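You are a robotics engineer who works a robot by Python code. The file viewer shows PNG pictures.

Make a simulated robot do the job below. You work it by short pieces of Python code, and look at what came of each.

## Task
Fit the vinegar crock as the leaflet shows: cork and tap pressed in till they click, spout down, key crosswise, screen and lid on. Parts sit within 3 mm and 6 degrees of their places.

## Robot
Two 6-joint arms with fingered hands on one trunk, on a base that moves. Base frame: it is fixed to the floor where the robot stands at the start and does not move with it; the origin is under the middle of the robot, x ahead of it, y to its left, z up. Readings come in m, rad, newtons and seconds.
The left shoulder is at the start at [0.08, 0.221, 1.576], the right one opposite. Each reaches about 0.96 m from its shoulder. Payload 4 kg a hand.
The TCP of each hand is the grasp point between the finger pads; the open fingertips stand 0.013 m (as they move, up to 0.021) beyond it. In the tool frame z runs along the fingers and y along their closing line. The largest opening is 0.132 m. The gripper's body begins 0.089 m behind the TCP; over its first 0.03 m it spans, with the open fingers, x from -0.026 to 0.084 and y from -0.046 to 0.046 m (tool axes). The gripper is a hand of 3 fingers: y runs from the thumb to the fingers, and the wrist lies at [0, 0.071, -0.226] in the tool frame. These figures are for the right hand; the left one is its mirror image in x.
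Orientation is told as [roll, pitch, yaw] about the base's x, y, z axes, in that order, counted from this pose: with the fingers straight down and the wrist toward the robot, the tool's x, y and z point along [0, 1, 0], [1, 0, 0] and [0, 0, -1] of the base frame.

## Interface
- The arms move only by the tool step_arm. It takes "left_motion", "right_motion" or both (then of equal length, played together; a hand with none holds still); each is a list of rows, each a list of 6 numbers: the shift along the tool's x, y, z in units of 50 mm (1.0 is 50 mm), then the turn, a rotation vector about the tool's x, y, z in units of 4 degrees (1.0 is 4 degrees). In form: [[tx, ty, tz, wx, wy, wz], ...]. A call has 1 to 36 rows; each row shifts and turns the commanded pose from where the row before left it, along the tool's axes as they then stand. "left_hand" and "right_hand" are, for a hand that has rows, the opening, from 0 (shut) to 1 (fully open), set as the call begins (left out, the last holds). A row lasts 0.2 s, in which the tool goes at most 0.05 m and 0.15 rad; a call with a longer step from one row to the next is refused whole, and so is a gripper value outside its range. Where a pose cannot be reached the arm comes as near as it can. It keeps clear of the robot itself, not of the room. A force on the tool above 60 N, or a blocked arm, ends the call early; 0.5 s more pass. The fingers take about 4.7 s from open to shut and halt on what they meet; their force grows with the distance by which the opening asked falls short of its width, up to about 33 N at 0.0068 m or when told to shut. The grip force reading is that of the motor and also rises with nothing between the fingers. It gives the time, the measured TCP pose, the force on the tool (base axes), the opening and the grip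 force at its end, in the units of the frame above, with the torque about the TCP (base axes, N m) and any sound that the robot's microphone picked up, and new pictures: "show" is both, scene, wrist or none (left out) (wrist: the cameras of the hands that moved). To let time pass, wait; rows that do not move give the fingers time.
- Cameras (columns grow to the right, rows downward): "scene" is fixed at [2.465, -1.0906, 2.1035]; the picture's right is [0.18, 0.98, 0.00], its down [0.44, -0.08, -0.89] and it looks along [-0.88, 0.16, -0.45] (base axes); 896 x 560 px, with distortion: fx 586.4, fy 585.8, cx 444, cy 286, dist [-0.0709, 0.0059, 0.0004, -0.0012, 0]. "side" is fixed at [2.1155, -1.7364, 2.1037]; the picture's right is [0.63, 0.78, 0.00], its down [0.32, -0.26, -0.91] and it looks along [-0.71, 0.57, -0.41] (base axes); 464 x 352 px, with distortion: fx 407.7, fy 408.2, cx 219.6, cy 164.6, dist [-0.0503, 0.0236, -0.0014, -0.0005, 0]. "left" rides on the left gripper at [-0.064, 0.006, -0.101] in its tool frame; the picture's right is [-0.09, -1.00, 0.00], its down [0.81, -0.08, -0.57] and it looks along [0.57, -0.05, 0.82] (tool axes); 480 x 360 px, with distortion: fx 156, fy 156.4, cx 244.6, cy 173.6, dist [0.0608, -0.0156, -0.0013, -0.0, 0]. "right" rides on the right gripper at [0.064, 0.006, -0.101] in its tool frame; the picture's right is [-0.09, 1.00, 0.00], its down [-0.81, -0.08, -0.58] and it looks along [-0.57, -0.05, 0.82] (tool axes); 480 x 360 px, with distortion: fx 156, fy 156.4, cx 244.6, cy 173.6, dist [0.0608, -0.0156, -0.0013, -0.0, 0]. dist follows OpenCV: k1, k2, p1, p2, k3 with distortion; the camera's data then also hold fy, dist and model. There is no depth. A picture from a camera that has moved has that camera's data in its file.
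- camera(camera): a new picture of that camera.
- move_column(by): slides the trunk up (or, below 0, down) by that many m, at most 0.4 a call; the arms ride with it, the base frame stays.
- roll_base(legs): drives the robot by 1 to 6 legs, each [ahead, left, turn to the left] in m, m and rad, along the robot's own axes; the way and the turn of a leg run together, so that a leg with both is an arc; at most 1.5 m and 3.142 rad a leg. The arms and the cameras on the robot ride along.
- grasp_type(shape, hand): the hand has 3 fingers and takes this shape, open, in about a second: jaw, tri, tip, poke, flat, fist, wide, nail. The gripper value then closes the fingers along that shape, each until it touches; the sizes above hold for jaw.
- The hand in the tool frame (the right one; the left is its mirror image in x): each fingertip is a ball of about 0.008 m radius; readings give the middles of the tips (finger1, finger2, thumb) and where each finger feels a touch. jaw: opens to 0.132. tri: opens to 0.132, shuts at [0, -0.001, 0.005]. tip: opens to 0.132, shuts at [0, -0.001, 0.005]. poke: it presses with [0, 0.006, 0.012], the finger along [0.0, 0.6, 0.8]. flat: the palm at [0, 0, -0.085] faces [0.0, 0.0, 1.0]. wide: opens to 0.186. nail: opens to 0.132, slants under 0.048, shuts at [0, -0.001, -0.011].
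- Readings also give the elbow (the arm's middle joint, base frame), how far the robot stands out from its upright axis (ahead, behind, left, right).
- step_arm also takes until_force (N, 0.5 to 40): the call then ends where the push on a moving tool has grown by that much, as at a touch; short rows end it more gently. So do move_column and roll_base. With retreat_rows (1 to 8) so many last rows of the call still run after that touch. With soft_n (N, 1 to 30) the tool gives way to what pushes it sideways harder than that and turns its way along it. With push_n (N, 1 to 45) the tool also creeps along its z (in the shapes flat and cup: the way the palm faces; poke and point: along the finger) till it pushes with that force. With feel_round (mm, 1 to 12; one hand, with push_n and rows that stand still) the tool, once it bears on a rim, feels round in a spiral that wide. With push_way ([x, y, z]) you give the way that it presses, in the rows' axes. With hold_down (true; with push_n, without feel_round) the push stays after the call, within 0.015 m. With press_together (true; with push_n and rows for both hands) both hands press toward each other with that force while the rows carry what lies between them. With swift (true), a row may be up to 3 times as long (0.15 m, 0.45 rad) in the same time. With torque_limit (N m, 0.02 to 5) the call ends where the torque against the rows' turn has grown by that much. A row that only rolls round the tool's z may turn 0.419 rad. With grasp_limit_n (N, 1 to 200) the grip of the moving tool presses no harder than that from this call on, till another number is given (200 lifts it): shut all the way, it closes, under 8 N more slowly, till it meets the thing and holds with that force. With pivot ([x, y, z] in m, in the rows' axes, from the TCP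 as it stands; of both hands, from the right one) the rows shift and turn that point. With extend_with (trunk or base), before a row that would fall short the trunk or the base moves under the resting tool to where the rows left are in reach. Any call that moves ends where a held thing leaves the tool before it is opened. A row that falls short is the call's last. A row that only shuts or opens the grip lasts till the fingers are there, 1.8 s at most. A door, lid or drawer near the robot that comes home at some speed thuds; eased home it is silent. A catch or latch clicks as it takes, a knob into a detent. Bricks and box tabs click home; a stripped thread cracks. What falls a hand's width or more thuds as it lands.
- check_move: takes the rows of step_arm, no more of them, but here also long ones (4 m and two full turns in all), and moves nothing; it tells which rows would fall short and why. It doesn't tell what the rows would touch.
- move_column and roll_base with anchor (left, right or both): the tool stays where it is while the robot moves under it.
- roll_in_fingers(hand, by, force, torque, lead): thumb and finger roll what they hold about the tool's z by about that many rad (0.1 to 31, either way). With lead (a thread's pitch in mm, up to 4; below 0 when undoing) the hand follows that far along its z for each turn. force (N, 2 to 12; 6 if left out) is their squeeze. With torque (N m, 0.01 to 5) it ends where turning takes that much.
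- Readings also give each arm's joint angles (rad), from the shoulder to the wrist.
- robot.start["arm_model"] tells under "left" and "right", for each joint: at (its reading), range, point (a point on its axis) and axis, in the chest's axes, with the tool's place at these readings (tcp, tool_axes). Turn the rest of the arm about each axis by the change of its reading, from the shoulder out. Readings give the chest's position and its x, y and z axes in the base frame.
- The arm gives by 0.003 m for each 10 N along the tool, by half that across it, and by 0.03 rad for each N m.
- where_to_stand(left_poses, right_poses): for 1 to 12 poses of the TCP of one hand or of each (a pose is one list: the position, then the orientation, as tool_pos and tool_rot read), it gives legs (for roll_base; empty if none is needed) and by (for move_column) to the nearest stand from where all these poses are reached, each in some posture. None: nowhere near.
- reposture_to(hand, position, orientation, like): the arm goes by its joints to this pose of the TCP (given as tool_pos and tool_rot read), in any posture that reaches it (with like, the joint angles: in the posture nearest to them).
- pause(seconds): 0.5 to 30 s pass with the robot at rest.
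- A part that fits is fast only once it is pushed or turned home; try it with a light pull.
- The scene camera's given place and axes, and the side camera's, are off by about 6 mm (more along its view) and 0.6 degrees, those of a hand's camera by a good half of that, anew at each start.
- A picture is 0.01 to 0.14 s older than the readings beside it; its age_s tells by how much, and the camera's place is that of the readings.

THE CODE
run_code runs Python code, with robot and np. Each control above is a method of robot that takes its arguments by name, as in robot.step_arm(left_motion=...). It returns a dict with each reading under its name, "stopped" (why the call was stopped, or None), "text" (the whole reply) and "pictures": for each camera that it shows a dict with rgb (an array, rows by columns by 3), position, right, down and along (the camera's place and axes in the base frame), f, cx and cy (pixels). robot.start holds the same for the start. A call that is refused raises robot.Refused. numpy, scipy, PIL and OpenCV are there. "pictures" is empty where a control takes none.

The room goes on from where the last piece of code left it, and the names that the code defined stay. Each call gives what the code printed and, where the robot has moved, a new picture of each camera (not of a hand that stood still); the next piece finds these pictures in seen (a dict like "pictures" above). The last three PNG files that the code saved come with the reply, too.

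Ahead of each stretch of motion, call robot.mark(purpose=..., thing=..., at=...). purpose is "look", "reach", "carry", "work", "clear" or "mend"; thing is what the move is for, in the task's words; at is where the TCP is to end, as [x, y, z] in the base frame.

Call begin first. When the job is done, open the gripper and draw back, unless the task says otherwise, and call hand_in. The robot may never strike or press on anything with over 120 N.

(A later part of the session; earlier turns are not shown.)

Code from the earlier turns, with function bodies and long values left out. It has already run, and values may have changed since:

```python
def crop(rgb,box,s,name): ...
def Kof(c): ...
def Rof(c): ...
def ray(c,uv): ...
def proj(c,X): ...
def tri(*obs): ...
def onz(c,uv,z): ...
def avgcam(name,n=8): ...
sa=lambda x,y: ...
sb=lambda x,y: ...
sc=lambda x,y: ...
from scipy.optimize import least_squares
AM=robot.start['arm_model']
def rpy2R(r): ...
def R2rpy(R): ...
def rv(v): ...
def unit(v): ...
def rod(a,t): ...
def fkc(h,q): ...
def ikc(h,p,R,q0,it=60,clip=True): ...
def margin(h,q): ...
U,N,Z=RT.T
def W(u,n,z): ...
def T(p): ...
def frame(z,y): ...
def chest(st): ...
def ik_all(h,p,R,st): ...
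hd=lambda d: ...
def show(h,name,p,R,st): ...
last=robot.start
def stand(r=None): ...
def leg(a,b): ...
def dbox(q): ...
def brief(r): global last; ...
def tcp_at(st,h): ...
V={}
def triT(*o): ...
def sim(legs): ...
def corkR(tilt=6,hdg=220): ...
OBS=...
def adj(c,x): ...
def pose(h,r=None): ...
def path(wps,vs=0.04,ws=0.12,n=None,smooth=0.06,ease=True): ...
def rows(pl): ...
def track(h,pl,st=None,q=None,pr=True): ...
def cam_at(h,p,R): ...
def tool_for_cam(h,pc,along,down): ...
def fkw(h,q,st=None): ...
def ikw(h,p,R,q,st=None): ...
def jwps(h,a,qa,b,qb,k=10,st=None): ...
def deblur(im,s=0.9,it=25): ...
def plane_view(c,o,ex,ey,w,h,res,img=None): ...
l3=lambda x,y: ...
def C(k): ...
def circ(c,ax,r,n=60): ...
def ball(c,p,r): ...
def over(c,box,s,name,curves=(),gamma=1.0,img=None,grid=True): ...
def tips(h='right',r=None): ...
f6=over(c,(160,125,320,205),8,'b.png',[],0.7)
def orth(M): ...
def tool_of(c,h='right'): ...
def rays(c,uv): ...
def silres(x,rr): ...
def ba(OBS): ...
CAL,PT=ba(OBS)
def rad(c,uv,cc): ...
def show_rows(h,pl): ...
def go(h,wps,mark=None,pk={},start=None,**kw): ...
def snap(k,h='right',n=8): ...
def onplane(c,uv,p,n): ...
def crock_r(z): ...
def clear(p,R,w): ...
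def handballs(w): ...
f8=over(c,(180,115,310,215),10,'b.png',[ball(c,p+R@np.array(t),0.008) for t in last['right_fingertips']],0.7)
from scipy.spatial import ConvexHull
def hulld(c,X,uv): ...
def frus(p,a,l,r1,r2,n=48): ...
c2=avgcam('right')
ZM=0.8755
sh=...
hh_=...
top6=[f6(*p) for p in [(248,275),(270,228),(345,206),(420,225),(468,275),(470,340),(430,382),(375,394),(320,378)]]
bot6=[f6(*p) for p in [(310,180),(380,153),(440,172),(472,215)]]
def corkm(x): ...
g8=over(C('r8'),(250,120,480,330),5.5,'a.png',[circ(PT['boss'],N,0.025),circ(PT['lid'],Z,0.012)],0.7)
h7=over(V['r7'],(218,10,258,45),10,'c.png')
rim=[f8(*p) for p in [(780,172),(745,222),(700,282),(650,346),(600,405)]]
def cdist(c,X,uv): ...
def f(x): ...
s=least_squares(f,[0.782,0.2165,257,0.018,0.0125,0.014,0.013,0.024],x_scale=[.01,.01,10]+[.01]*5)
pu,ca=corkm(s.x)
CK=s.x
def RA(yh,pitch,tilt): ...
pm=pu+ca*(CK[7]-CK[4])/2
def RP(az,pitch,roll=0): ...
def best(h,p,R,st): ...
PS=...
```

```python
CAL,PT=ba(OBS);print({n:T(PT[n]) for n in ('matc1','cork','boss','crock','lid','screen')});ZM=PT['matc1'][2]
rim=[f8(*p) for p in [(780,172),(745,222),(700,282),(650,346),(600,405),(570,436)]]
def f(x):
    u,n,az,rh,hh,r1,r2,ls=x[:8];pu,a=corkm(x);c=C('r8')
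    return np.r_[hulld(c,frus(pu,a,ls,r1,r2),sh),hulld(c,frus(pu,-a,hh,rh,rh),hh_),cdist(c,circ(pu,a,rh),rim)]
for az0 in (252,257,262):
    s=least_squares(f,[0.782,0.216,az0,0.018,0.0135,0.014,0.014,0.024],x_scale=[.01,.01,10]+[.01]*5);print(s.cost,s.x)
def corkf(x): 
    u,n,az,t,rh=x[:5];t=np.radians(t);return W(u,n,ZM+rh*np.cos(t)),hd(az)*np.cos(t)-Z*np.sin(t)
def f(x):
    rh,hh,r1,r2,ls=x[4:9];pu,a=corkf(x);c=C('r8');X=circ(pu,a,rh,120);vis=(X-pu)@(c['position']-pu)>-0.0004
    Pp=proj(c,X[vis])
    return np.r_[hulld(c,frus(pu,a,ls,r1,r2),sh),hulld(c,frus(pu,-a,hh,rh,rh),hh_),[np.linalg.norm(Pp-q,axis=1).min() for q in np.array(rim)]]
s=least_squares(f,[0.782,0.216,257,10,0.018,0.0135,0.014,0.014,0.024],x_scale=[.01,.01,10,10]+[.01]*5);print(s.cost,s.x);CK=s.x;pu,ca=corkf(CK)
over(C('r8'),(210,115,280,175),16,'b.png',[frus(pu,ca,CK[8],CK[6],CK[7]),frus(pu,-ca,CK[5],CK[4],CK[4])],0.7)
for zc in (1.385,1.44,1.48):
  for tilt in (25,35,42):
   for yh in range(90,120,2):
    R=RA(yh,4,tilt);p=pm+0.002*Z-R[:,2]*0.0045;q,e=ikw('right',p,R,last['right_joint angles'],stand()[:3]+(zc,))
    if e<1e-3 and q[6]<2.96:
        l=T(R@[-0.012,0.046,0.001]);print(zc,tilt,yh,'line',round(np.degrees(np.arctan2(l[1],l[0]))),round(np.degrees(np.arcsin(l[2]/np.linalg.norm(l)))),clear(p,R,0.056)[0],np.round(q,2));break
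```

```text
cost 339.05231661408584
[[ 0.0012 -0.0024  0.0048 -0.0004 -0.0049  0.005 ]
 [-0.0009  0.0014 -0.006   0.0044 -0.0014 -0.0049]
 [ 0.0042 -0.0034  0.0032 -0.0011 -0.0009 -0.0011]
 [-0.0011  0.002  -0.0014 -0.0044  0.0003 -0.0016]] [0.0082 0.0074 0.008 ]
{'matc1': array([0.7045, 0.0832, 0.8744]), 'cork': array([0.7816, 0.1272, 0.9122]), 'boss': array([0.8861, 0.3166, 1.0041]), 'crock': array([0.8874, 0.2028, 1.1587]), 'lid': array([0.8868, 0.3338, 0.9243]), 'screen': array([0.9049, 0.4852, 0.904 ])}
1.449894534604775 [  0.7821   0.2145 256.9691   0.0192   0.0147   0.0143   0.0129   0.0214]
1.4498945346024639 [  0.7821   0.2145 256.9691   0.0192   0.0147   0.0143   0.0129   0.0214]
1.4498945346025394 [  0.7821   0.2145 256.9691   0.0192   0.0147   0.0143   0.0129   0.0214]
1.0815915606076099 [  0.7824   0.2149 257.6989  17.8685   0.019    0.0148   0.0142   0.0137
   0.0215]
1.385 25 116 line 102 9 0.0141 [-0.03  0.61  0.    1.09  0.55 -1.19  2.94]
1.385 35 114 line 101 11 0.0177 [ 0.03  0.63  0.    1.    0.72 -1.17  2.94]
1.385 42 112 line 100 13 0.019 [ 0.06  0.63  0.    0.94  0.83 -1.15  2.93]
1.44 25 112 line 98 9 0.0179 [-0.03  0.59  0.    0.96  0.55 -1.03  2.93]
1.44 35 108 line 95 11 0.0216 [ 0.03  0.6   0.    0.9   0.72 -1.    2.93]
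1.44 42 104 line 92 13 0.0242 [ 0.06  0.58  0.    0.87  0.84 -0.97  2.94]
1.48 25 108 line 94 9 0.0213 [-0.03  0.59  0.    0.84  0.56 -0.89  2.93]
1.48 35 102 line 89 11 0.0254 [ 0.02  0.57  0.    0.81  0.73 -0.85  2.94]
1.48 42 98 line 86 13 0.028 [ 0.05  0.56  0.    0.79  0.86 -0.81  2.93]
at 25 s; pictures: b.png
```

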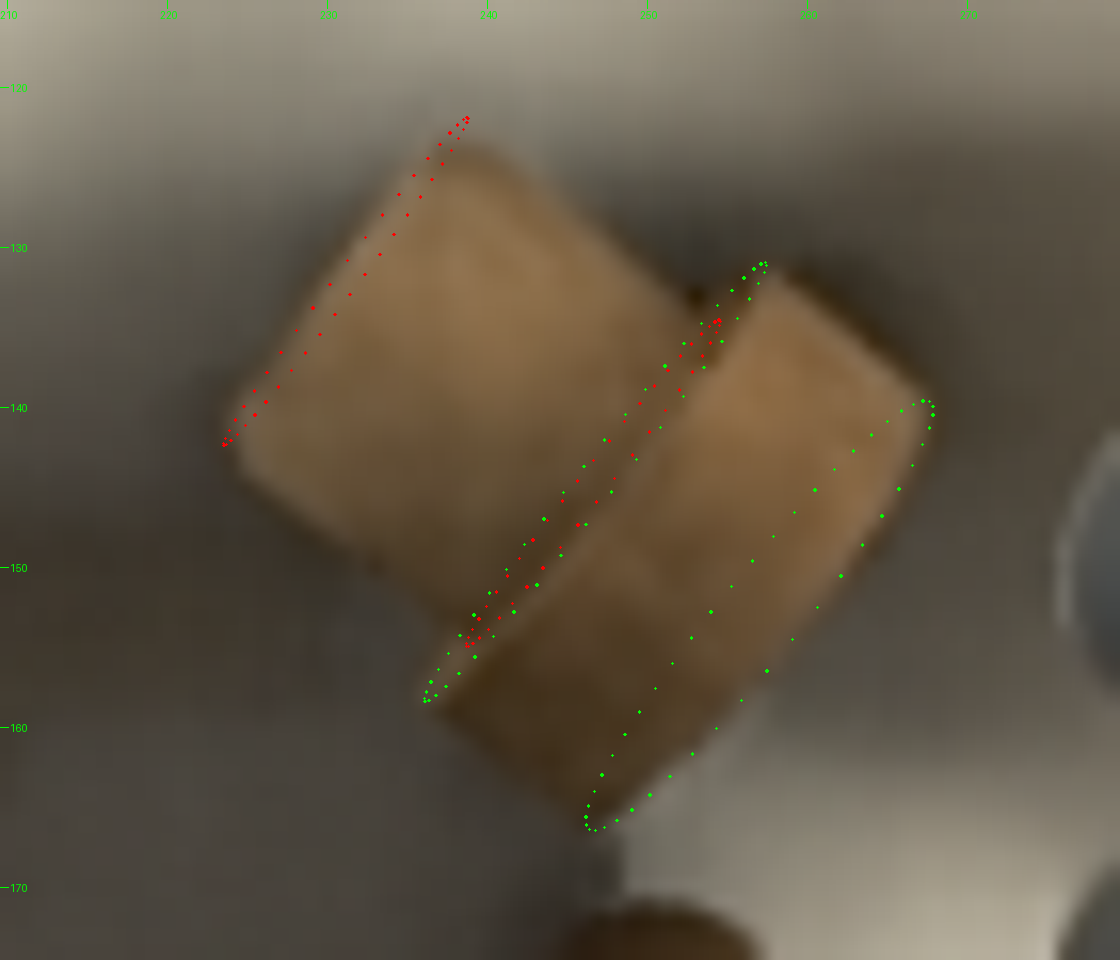

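```python
OBS['matc3'].pop();CAL,PT=ba(OBS);ZM=PT['matc1'][2];print(ZM)
R_A=RA(103,4,36);pm=pu+ca*(CK[8]-CK[5])/2
offA=np.array([-0.006,-0.0005,0.0045])
pA=pm+0.0025*Z-R_A@offA;pre=pA-R_A[:,2]*0.03+0.006*Z
robot.mark(purpose='mend',thing='cork',at=pre.tolist())
brief(robot.move_column(by=0.1,anchor='right'))
pl=path([pose('right'),(pre,R_A)],vs=0.02);track('right',pl);print([clear(p,R,0.056)[0] for p,R in pl])
r=go('right',[(pre,R_A)],('mend','cork'),dict(vs=0.02))
if r:
    snap('r9');c=C('r9');p,R=V['r9']['tool'];print(T(pre))
    f9=over(c,(180,115,310,215),10,'b.png',[frus(pu,ca,CK[8],CK[6],CK[7]),frus(pu,-ca,CK[5],CK[4],CK[4])],0.7)
```

```text
cost 27.25384245676354
[[ 0.0012 -0.0025  0.0039  0.0001 -0.0048  0.0063]
 [-0.0009  0.0012 -0.0067  0.0046 -0.0013 -0.0039]
 [ 0.0044 -0.0032  0.0031  0.0004 -0.0018 -0.0012]
 [-0.0009  0.0021 -0.0013 -0.0044  0.0001 -0.0012]] [0.0081 0.0074 0.008 ]
0.8754510374859602
stopped: None t 27.4 stand [  0.791   0.905 -82.82    1.485]
left T [1.2828 0.6834 0.965 ] F [ 0.4  0.1 -0.2] M [0.01 0.03 0.  ] w 0.1321 g 0.1 q [1.374, -0.068, 0.0, 1.81, 0.354, -1.991, -1.812]
right T [0.7665 0.201  0.9537] F [-0.8 -0.1  0.2] M [ 0.   -0.01  0.02] w 0.0558 g 0.0 q [-0.087, 0.518, 0.0, 1.161, 0.354, -1.044, 2.847]
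0 [0.766 0.201 0.954] [-0.09  0.54  0.    1.12  0.35 -1.03  2.84] e0.0000 m0.16 elb [0.63 0.58 1.18] wr [0.7  0.25 1.18]
1 [0.766 0.201 0.951] [-0.07  0.54  0.    1.1   0.39 -1.02  2.86] e0.0000 m0.14 elb [0.62 0.58 1.18] wr [0.69 0.24 1.17]
2 [0.764 0.202 0.945] [-0.04  0.55  0.    1.06  0.46 -1.    2.88] e0.0000 m0.12 elb [0.62 0.58 1.19] wr [0.67 0.24 1.16]
3 [0.762 0.203 0.939] [-0.01  0.56  0.    1.01  0.54 -0.98  2.91] e0.0000 m0.10 elb [0.61 0.57 1.19] wr [0.66 0.24 1.15]
4 [0.76  0.204 0.933] [ 0.02  0.56  0.    0.95  0.62 -0.96  2.92] e0.0000 m0.08 elb [0.6  0.57 1.19] wr [0.64 0.23 1.13]
5 [0.758 0.205 0.927] [ 0.05  0.58  0.    0.89  0.7  -0.94  2.93] e0.0000 m0.07 elb [0.6  0.57 1.19] wr [0.62 0.23 1.12]
6 [0.758 0.205 0.924] [ 0.06  0.58  0.    0.86  0.74 -0.93  2.93] e0.0000 m0.07 elb [0.59 0.56 1.19] wr [0.62 0.23 1.11]
[np.float64(0.0118), np.float64(0.0141), np.float64(0.0175), np.float64(0.0215), np.float64(0.0266), np.float64(0.0323), np.float64(0.0351)]
stopped: None t 29.0 stand [  0.791   0.905 -82.82    1.485]
left T [1.2824 0.6818 0.9655] F [ 0.3 -0.1  0.8] M [-0.   -0.02 -0.01] w 0.1321 g 0.0 q [1.374, -0.068, 0.0, 1.812, 0.354, -1.991, -1.812]
right T [0.7589 0.2055 0.925 ] F [-0.7  0.1  0.2] M [-0.01 -0.    0.01] w 0.0558 g 0.1 q [0.065, 0.557, 0.0, 0.909, 0.735, -0.949, 2.944]
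right joints allow a turn about the tool's z of [0.0, -0.698]
pose cam-vs-reading [0.0004 0.0004 0.0013] mean [0.7591 0.2057 0.9256]
[0.7575 0.205  0.9243]
at 29 s; pictures: scene, right, left, side, b.png
```

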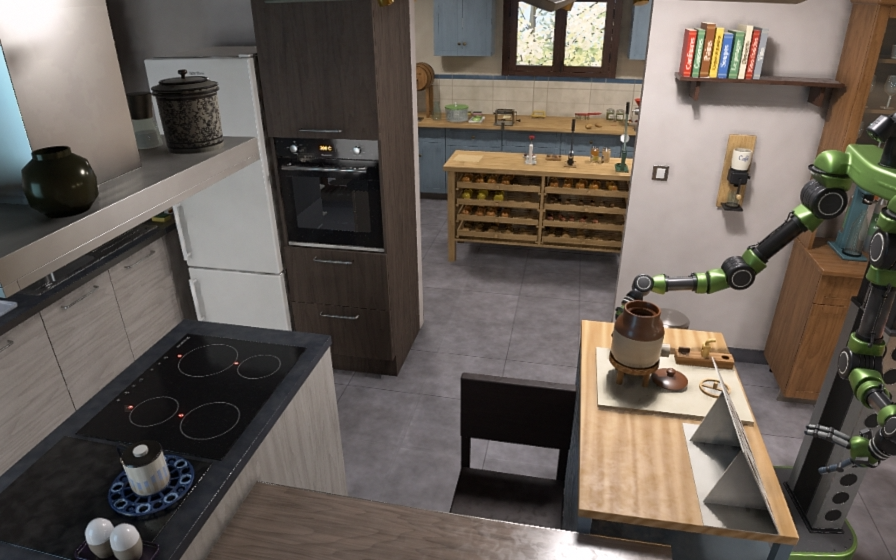

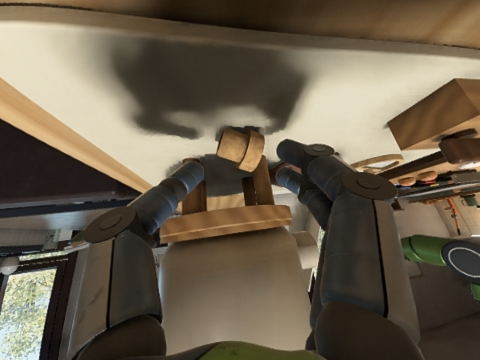

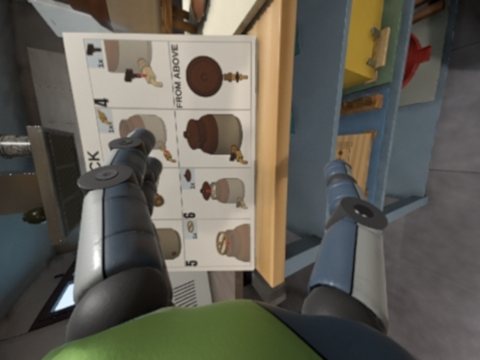

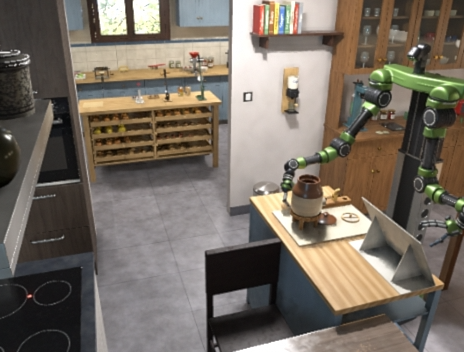

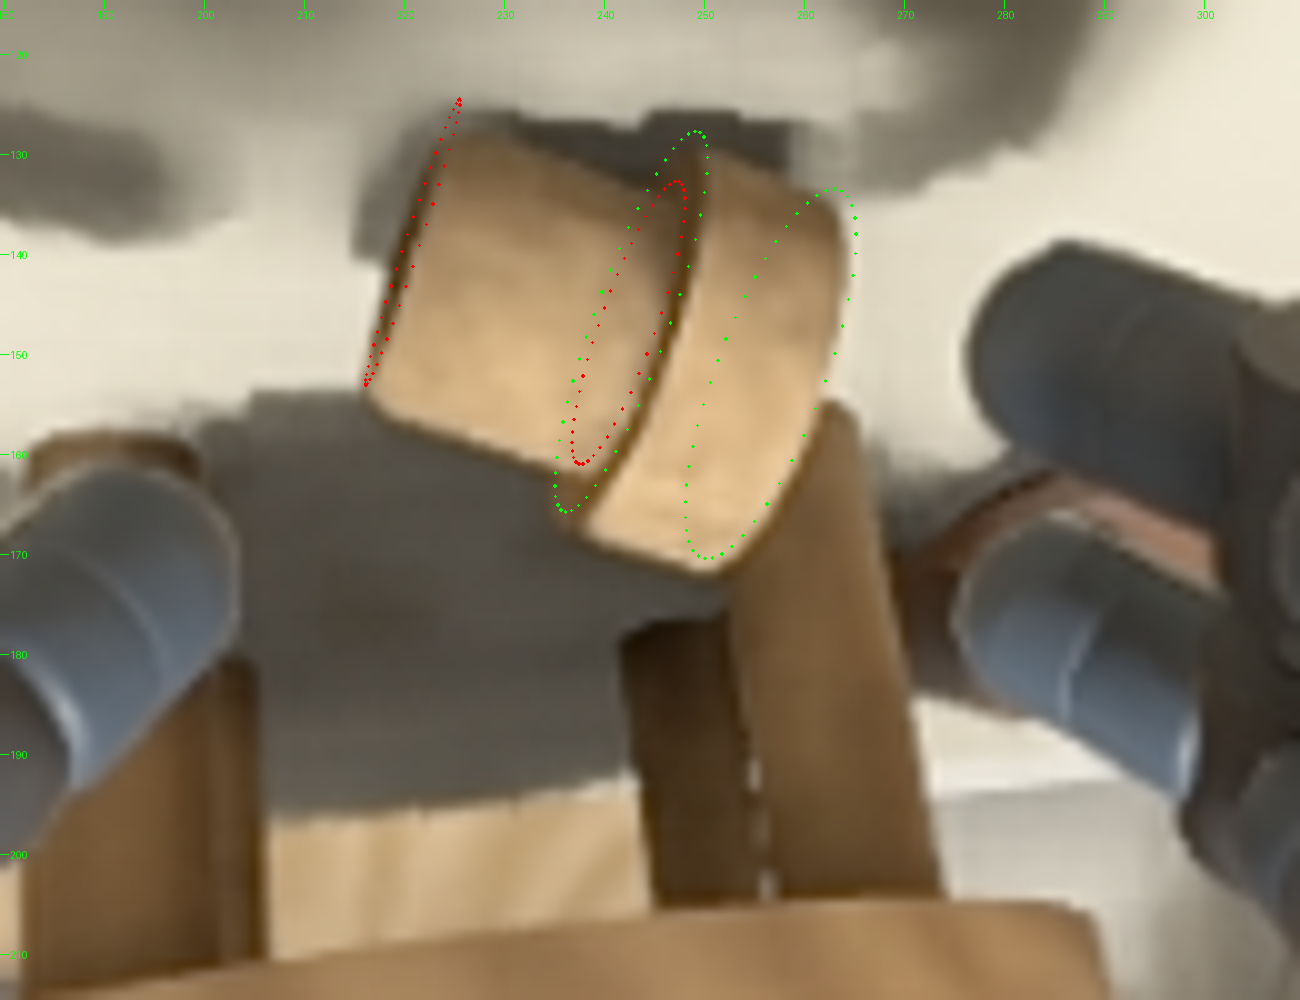

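```python
sh9=[f9(*p) for p in [(435,160),(408,222),(383,295),(364,375),(505,141),(570,170),(615,190),(400,423),(480,450),(545,471)]]
hh9=[f9(*p) for p in [(735,157),(800,190),(846,260),(835,350),(808,445),(765,535),(720,573),(660,567),(600,547),(552,515)]]
def axv(az,t): return hd(az)*np.cos(np.radians(t))-Z*np.sin(np.radians(t))
def f(x):
    rh,hh,r1,ls=x[5:9];pu=W(*x[:3]);a=axv(x[3],x[4])
    return np.concatenate([np.r_[hulld(C(k),frus(pu,a,ls,r1,r1),s_),hulld(C(k),frus(pu,-a,hh,rh,rh),h_)] for k,s_,h_ in (('r8',sh,hh_),('r9',sh9,hh9))])
s=least_squares(f,[0.782,0.215,0.894,257,14,0.018,0.0145,0.014,0.022],x_scale=[.01,.01,.01,10,10]+[.01]*4);print(s.cost,s.x);pu=W(*s.x[:3]);ca=axv(*s.x[3:5]);RH,HH,RS,LS=s.x[5:]
pm=pu+ca*(LS-HH)/2;pA=pm+0.002*Z-R_A@offA
def corkcoords(X):
    d=X-pu;b=unit(np.cross(Z,ca));v=np.cross(ca,b);return np.round([-d@ca,d@b,d@v,X[2]-ZM],4)
for w in (0.0558,0.034):
    print([corkcoords(pA+R_A@np.array(t)) for t in ([0.012,w/2+.008,.005],[-0.012,w/2+.008,.005],[0,-w/2-.009,.004])])
r=go('right',[(pA,R_A)],('mend','cork'),dict(vs=0.012),start=V['r9']['tool'],until_force=5)
snap('r10');c=C('r10');p,R=V['r10']['tool'];print(T(pA))
f10=over(c,(180,115,310,215),10,'b.png',[frus(pu,ca,LS,RS,RS),frus(pu,-ca,HH,RH,RH)],0.7)
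```

```text
1.7047573252615664 [  0.7802   0.2143   0.8961 256.479   15.9049   0.0189   0.0134   0.0134
   0.0217]
[array([ 0.0198, -0.0293, -0.0135,  0.0131]), array([ 0.0312, -0.0115, -0.0021,  0.0272]), array([-0.0384,  0.0115,  0.006 ,  0.0159])]
[array([ 0.0103, -0.0245, -0.0116,  0.0124]), array([ 0.0216, -0.0067, -0.0002,  0.0264]), array([-0.0289,  0.0067,  0.004 ,  0.0166])]
stopped: None t 30.7 stand [  0.791   0.905 -82.82    1.485]
left T [1.2825 0.6816 0.9654] F [-0.2  0.3  0.2] M [ 0.02 -0.   -0.03] w 0.1321 g 0.0 q [1.374, -0.068, 0.0, 1.812, 0.354, -1.991, -1.812]
right T [0.7699 0.2077 0.8966] F [ 0.2  0.3 -0.8] M [-0.04  0.01 -0.02] w 0.0558 g 0.0 q [0.044, 0.59, 0.0, 0.764, 0.789, -0.855, 2.873]
right joints allow a turn about the tool's z of [0.0, -0.524]
pose cam-vs-reading [0.0014 0.0001 0.001 ] mean [0.7706 0.2078 0.8971]
[0.7719 0.2092 0.8971]
at 31 s; pictures: scene, right, side, b.png
```

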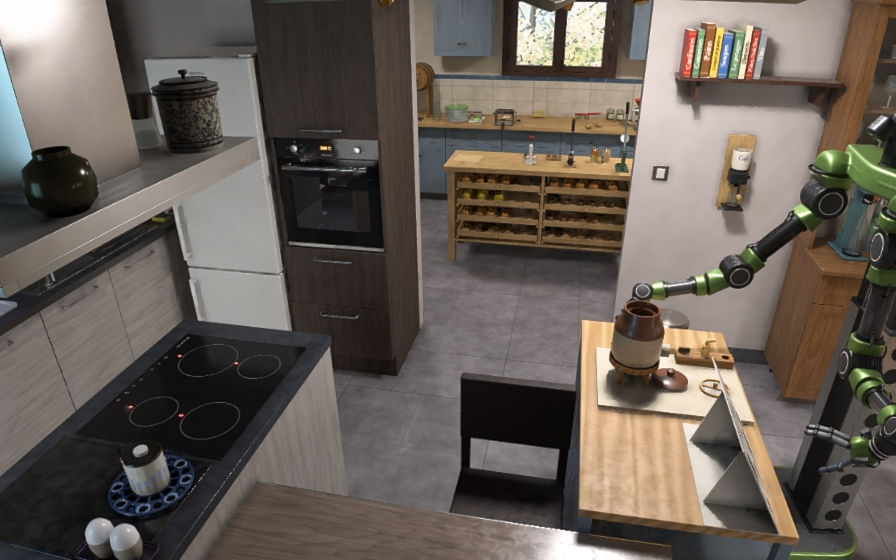

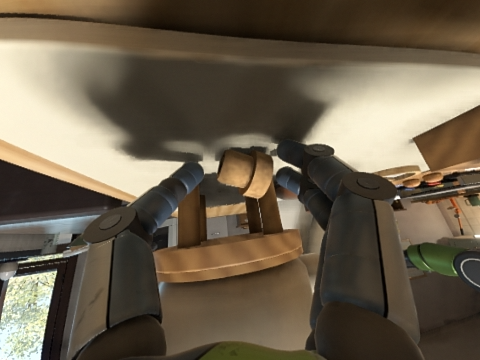

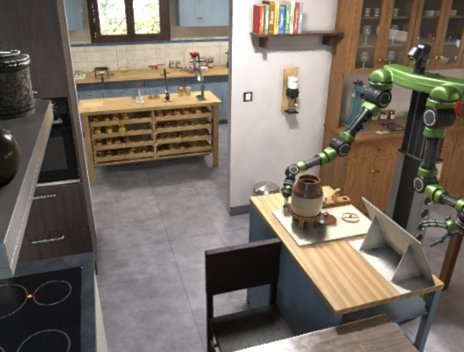

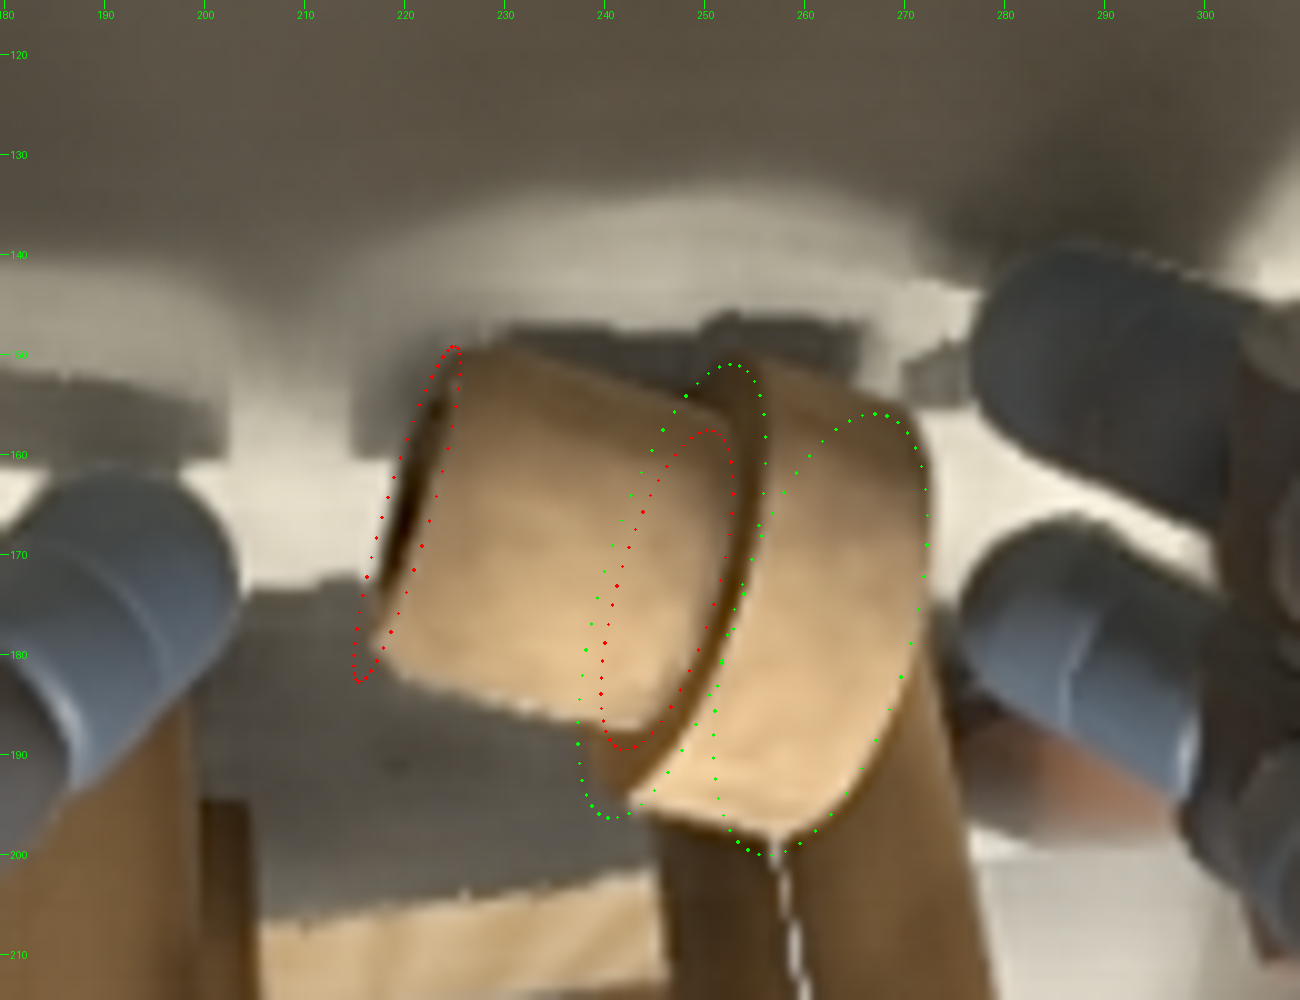

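```python
def rel(h,d,n=1,still=0):
    R=pose(h)[1];return [np.r_[R.T@np.array(d)/0.05/n,0,0,0].tolist()]*n+[[0]*6]*still
robot.mark(purpose='mend',thing='cork',at=pA.tolist())
r=robot.step_arm(right_motion=rel('right',W(0,0.001,-0.0015),1,5),right_hand=0.12,grasp_limit_n=8);brief(r);print(r['right_fingertips'])
snap('r11');c=C('r11')
f11=over(c,(180,115,310,215),10,'b.png',[frus(pu,ca,LS,RS,RS),frus(pu,-ca,HH,RH,RH)],0.7)
```

```text
stopped: None t 32.0 stand [  0.791   0.905 -82.82    1.485]
left T [1.2825 0.6818 0.9655] F [-0.8 -0.7  0.5] M [-0.    0.03  0.01] w 0.1321 g 0.0 q [1.374, -0.068, 0.0, 1.812, 0.354, -1.991, -1.812]
right T [0.771 0.209 0.895] F [0.5 0.  0.4] M [ 0.01  0.04 -0.01] w 0.0282 g 5.7 q [0.044, 0.585, 0.0, 0.768, 0.789, -0.855, 2.873]
left_mean force [-0.06, 0.39, 0.23]
right_mean force [-0.06, 0.66, 1.17]
right_touch [[0.0083, 0.0184, 0.006], [-0.0069, 0.0186, 0.0001], [0.0004, -0.0173, -0.0003]]
right joints allow a turn about the tool's z of [0.0, -0.524]
[[0.012, 0.0205, 0.004], [-0.0127, 0.0196, 0.0053], [0.0002, -0.0204, 0.0031]]
pose cam-vs-reading [-0.0003  0.0024  0.0003] mean [0.7708 0.2103 0.8951]
at 32 s; pictures: scene, right, side, b.png
```

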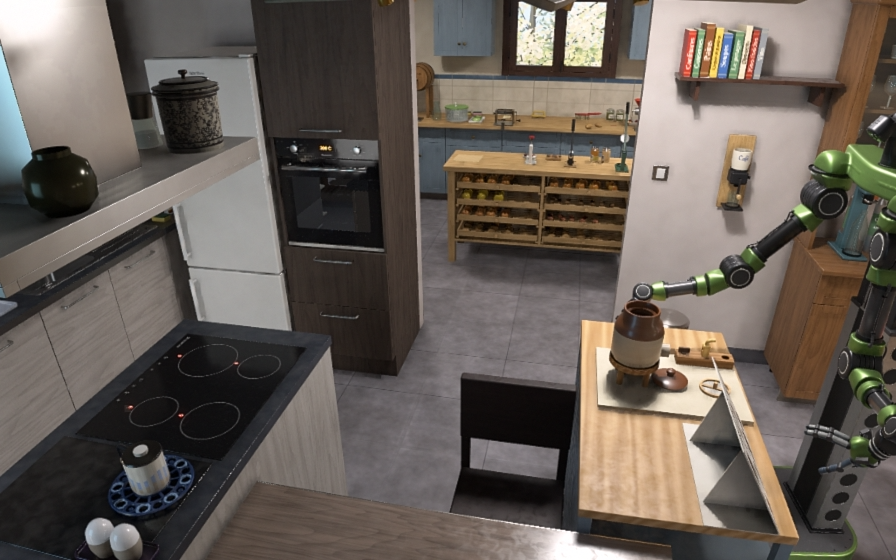

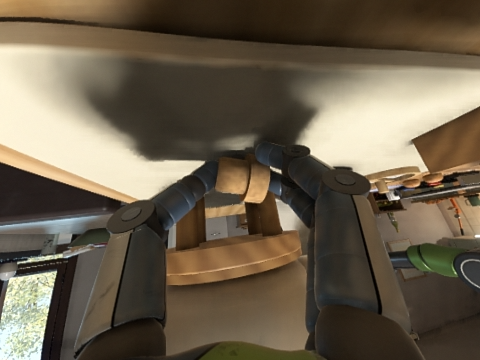

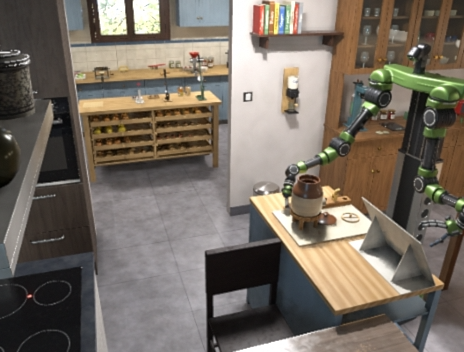

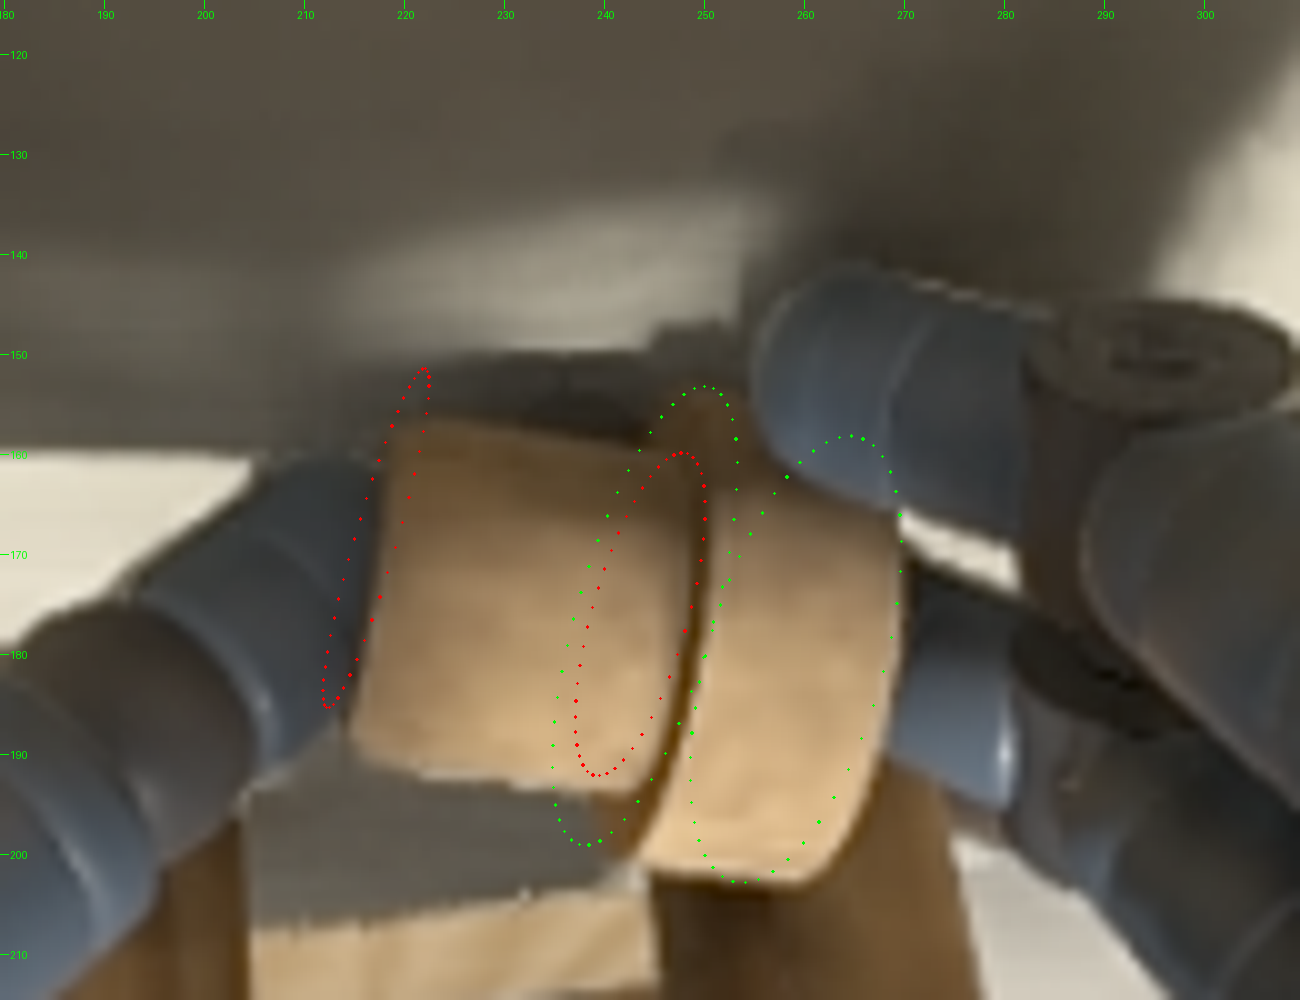

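```python
p0,R_=V['r11']['tool'];tp=np.array(last['right_fingertips'])
a_t=unit(tp[2]-tp[1]);a_w=R_@a_t;print('axis',T(a_w),np.degrees(np.arctan2(T(a_w)[1],T(a_w)[0])))
pu_t=R_.T@(pu-p0)
F0=frame(a_w,Z);F1=frame(axv(299,14),Z)
for roll in (28,-28):
    R1=F1@rv([0,0,np.radians(roll)])@F0.T@R_;print(roll,T(R1[:,2]))
    if R1[2,2]<-0.93: break
pu1=W(0.745,0.185,pu[2]-0.0005);p1=pu1-R1@pu_t
wps=[(p0+0.012*Z+W(-0.004,0,0),R_),(p1+0.012*Z,R1),(p1+0.002*Z,R1)]
pl=path([(p0,R_)]+wps,vs=0.015,ws=0.11);track('right',pl);print([(clear(p,R,0.03)[0],round((p+R@pu_t)[2],3)) for p,R in pl])
```

```text
axis [-0.0616 -0.9761 -0.2085] -93.60990138230119
28 [ 0.6875  0.5707 -0.4491]
-28 [-0.0568  0.3014 -0.9518]
0 [0.771 0.21  0.895] [ 0.04  0.61  0.    0.72  0.8  -0.84  2.86] e0.0000 m0.14 elb [0.6  0.56 1.2 ] wr [0.63 0.24 1.08]
1 [0.769 0.21  0.9  ] [ 0.04  0.6   0.    0.75  0.78 -0.86  2.87] e0.0001 m0.13 elb [0.6  0.56 1.2 ] wr [0.63 0.24 1.09]
2 [0.765 0.208 0.907] [ 0.04  0.62  0.    0.75  0.76 -0.89  2.85] e0.0000 m0.15 elb [0.6  0.55 1.2 ] wr [0.63 0.23 1.1 ]
3 [0.762 0.204 0.908] [ 0.03  0.67  0.    0.68  0.73 -0.92  2.79] e0.0000 m0.21 elb [0.6  0.54 1.22] wr [0.63 0.22 1.11]
4 [0.759 0.2   0.908] [ 0.02  0.73  0.    0.59  0.7  -0.93  2.71] e0.0001 m0.29 elb [0.61 0.52 1.23] wr [0.64 0.2  1.11]
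5 [0.756 0.196 0.909] [ 0.01  0.81  0.    0.47  0.68 -0.92  2.62] e0.0000 m0.38 elb [0.61 0.51 1.25] wr [0.65 0.19 1.12]
6 [0.752 0.192 0.909] [-0.    0.95  0.    0.21  0.69 -0.86  2.48] e0.0006 m0.18 elb [0.62 0.48 1.3 ] wr [0.66 0.18 1.13]
7 [0.749 0.187 0.909] [-0.02  0.92  0.    0.29  0.61 -0.91  2.48] e0.0066 m0.26 elb [0.63 0.48 1.29] wr [0.67 0.18 1.14]
8 [0.746 0.183 0.91 ] [-0.03  0.89  0.    0.37  0.52 -0.98  2.48] e0.0144 m0.34 elb [0.63 0.49 1.28] wr [0.68 0.18 1.14]
9 [0.743 0.179 0.91 ] [-0.05  0.87  0.    0.43  0.46 -1.04  2.47] e0.0211 m0.40 elb [0.63 0.5  1.27] wr [0.69 0.18 1.15]
10 [0.741 0.177 0.905] [-0.06  0.87  0.    0.43  0.42 -1.05  2.44] e0.0265 m0.40 elb [0.64 0.5  1.27] wr [0.7  0.18 1.15]
11 [0.741 0.176 0.901] [-0.06  0.87  0.    0.43  0.42 -1.05  2.43] e0.0291 m0.40 elb [0.64 0.5  1.27] wr [0.7  0.18 1.15]
[(np.float64(0.0323), np.float64(0.896)), (np.float64(0.0341), np.float64(0.901)), (np.float64(0.0342), np.float64(0.907)), (np.float64(0.0342), np.float64(0.908)), (np.float64(0.0344), np.float64(0.908)), (np.float64(0.0344), np.float64(0.908)), (np.float64(0.0344), np.float64(0.908)), (np.float64(0.0339), np.float64(0.908)), (np.float64(0.033), np.float64(0.908)), (np.float64(0.031), np.float64(0.907)), (np.float64(0.0297), np.float64(0.902)), (np.float64(0.03), np.float64(0.898))]
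at 32 s; pictures: none, as the robot has not moved
```

```python
robot.mark(purpose='mend',thing='cork',at=p1.tolist())
brief(robot.step_arm(right_motion=rows(pl[:5])))
brief(robot.move_column(by=-0.095,anchor='right'))
show_rows('right',path([pose('right')]+wps[1:],vs=0.015,ws=0.11))
r=go('right',wps[1:],None,dict(vs=0.015,ws=0.11))
snap('r12');c=C('r12');p,R=V['r12']['tool'];print(T(p1))
f12=over(c,(180,115,310,215),10,'b.png',[frus(p+R@pu_t,R@a_t,LS,RS,RS),frus(p+R@pu_t,-R@a_t,HH,RH,RH)],0.7)
```

```text
stopped: None t 33.3 stand [  0.791   0.905 -82.82    1.484]
left T [1.2827 0.6815 0.9653] F [-0.4 -0.2  0.7] M [-0.03 -0.   -0.01] w 0.1321 g 0.1 q [1.374, -0.068, 0.0, 1.812, 0.354, -1.991, -1.812]
right T [0.7578 0.1987 0.9084] F [-0.8  0.3  0.1] M [ 0.   -0.01  0.04] w 0.0282 g 5.6 q [0.024, 0.707, 0.0, 0.653, 0.689, -0.956, 2.728]
right_touch [[0.0058, 0.0178, 0.0033], [-0.0072, 0.0186, 0.0004], [0.0002, -0.0172, 0.0]]
right joints allow a turn about the tool's z of [0.175, -0.349]
stopped: None t 35.3 stand [  0.791   0.905 -82.82    1.391]
left T [1.2829 0.683  0.8699] F [ 0.8  0.2 -0.1] M [ 0.04 -0.01  0.01] w 0.1321 g 0.0 q [1.374, -0.068, 0.0, 1.813, 0.354, -1.993, -1.812]
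right T [0.758  0.1983 0.9086] F [ 0.3  0.1 -1. ] M [ 0.02  0.01 -0.02] w 0.0282 g 5.6 q [0.023, 0.639, 0.0, 1.056, 0.583, -1.225, 2.953]
right_touch [[0.006, 0.0176, 0.003], [-0.0069, 0.0193, 0.001], [0.0, -0.0169, 0.0002]]
8 rows; max err 0.0002 min margin 0.06 max dq [0.02 0.04 0.   0.07 0.03 0.02 0.07] q end [-0.06  0.92  0.    0.58  0.41 -1.24  2.5 ]
stopped: None t 37.4 stand [  0.791   0.905 -82.82    1.391]
left T [1.283  0.683  0.8694] F [-0.  -0.8  0.3] M [ 0.01  0.01 -0.02] w 0.1321 g 0.0 q [1.374, -0.068, 0.0, 1.812, 0.354, -1.993, -1.812]
right T [0.7425 0.1757 0.9016] F [-0.7  0.6 -0.1] M [-0.01 -0.05  0.01] w 0.0282 g 6.2 q [-0.063, 0.876, 0.0, 0.674, 0.403, -1.283, 2.524]
right_touch [[0.0064, 0.0178, 0.0034], [-0.0071, 0.0184, -0.0006], [-0.0006, -0.0167, 0.0004]]
right joints allow a turn about the tool's z of [0.349, -0.349]
pose cam-vs-reading [ 0.0005  0.0002 -0.0012] mean [0.7427 0.1758 0.901 ]
[0.7407 0.1762 0.8986]
at 37 s; pictures: scene, right, left, side, b.png
```

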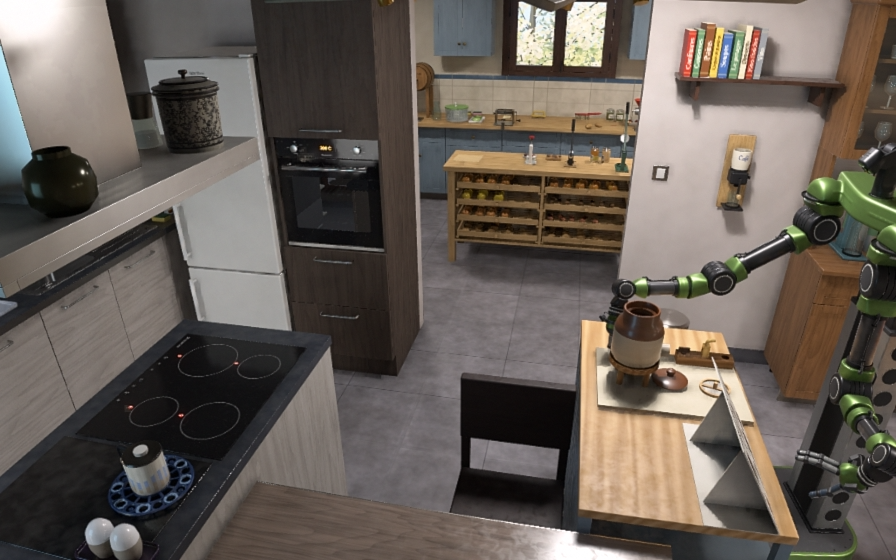

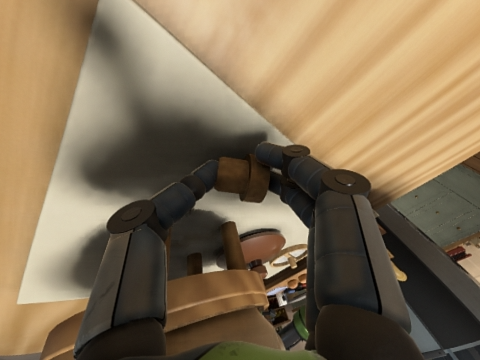

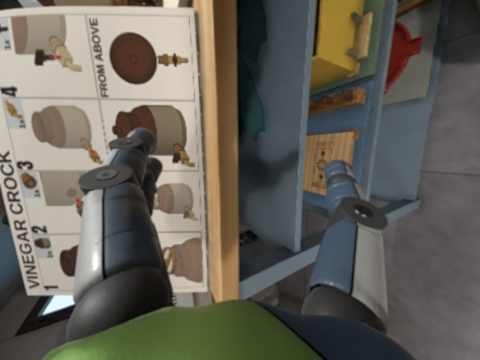

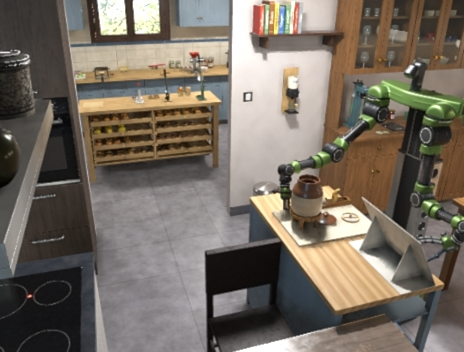

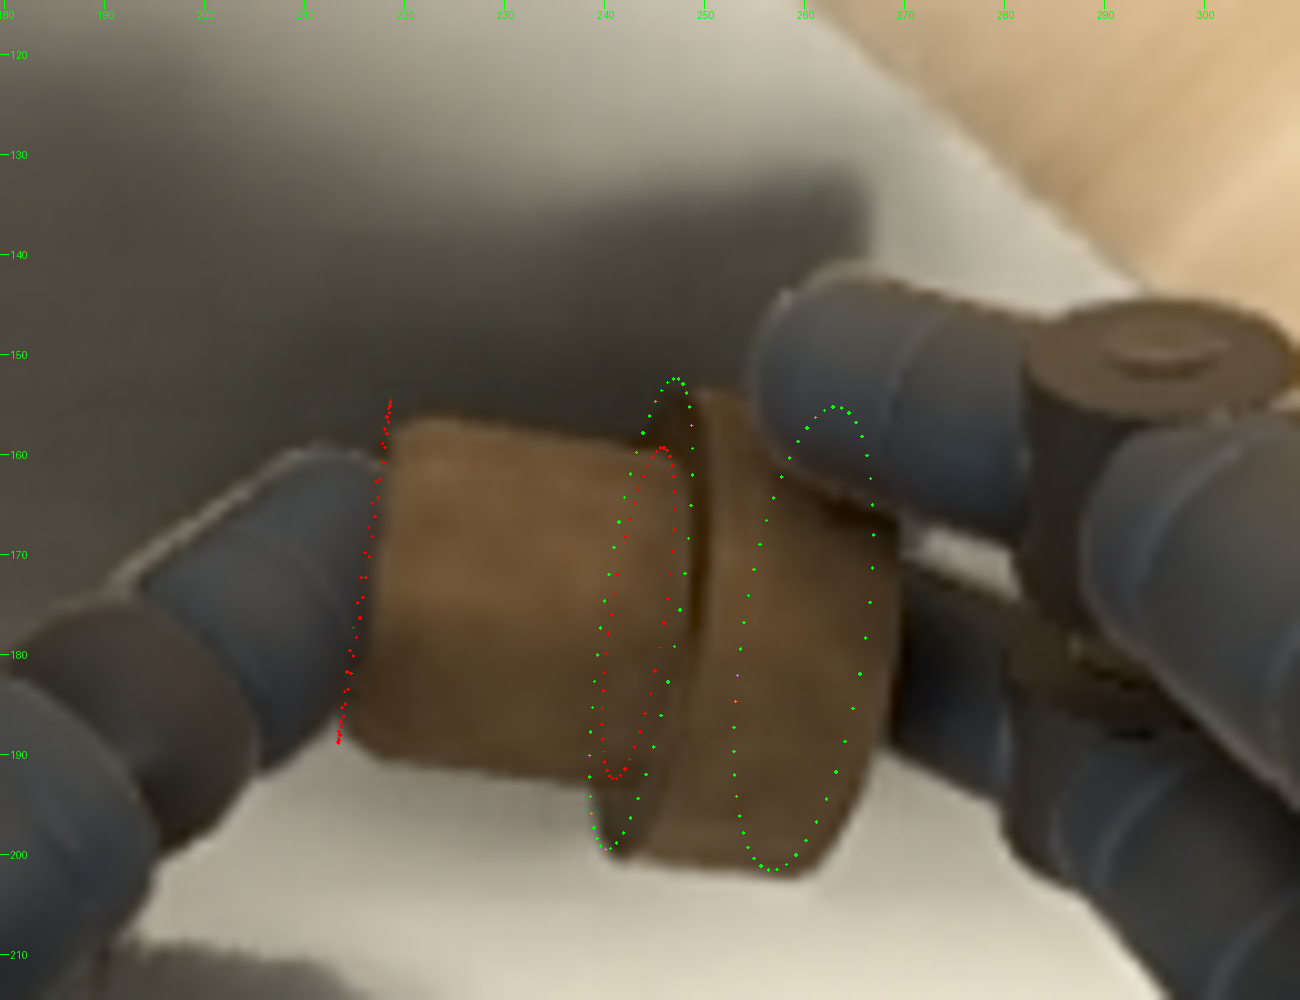

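```python
r=robot.step_arm(right_motion=rel('right',-0.007*Z,5),until_force=2.5);brief(r)
if r['stopped']:
    r=robot.step_arm(right_motion=[[0]*6]*4,right_hand=0.43);brief(r)
snap('r13');c=C('r13');p,R=V['r13']['tool'];pu=p+R@pu_t;ca=R@a_t;print(T(pu),T(ca))
f13=over(c,(180,115,310,215),10,'b.png',[frus(pu,ca,LS,RS,RS),frus(pu,-ca,HH,RH,RH)],0.7)
```

```text
stopped: None t 38.7 stand [  0.791   0.905 -82.82    1.391]
left T [1.2832 0.6832 0.8694] F [-0.1 -0.3  0.1] M [ 0.01 -0.03 -0.03] w 0.1321 g 0.1 q [1.374, -0.068, 0.0, 1.812, 0.354, -1.993, -1.812]
right T [0.7399 0.1757 0.8965] F [ 0.8 -0.1  2. ] M [ 0.03  0.03 -0.03] w 0.0282 g 5.9 q [-0.061, 0.883, 0.0, 0.644, 0.407, -1.26, 2.513]
right_touch [[0.0062, 0.0179, 0.0018], [-0.0064, 0.0182, 0.0087], [0.0, -0.0168, 0.0019]]
right joints allow a turn about the tool's z of [0.349, -0.175]
pose cam-vs-reading [ 0.0015  0.0006 -0.0009] mean [0.7406 0.176  0.896 ]
[0.745  0.1848 0.893 ] [ 0.4663 -0.851  -0.2415]
at 39 s; pictures: scene, right, side, b.png
```

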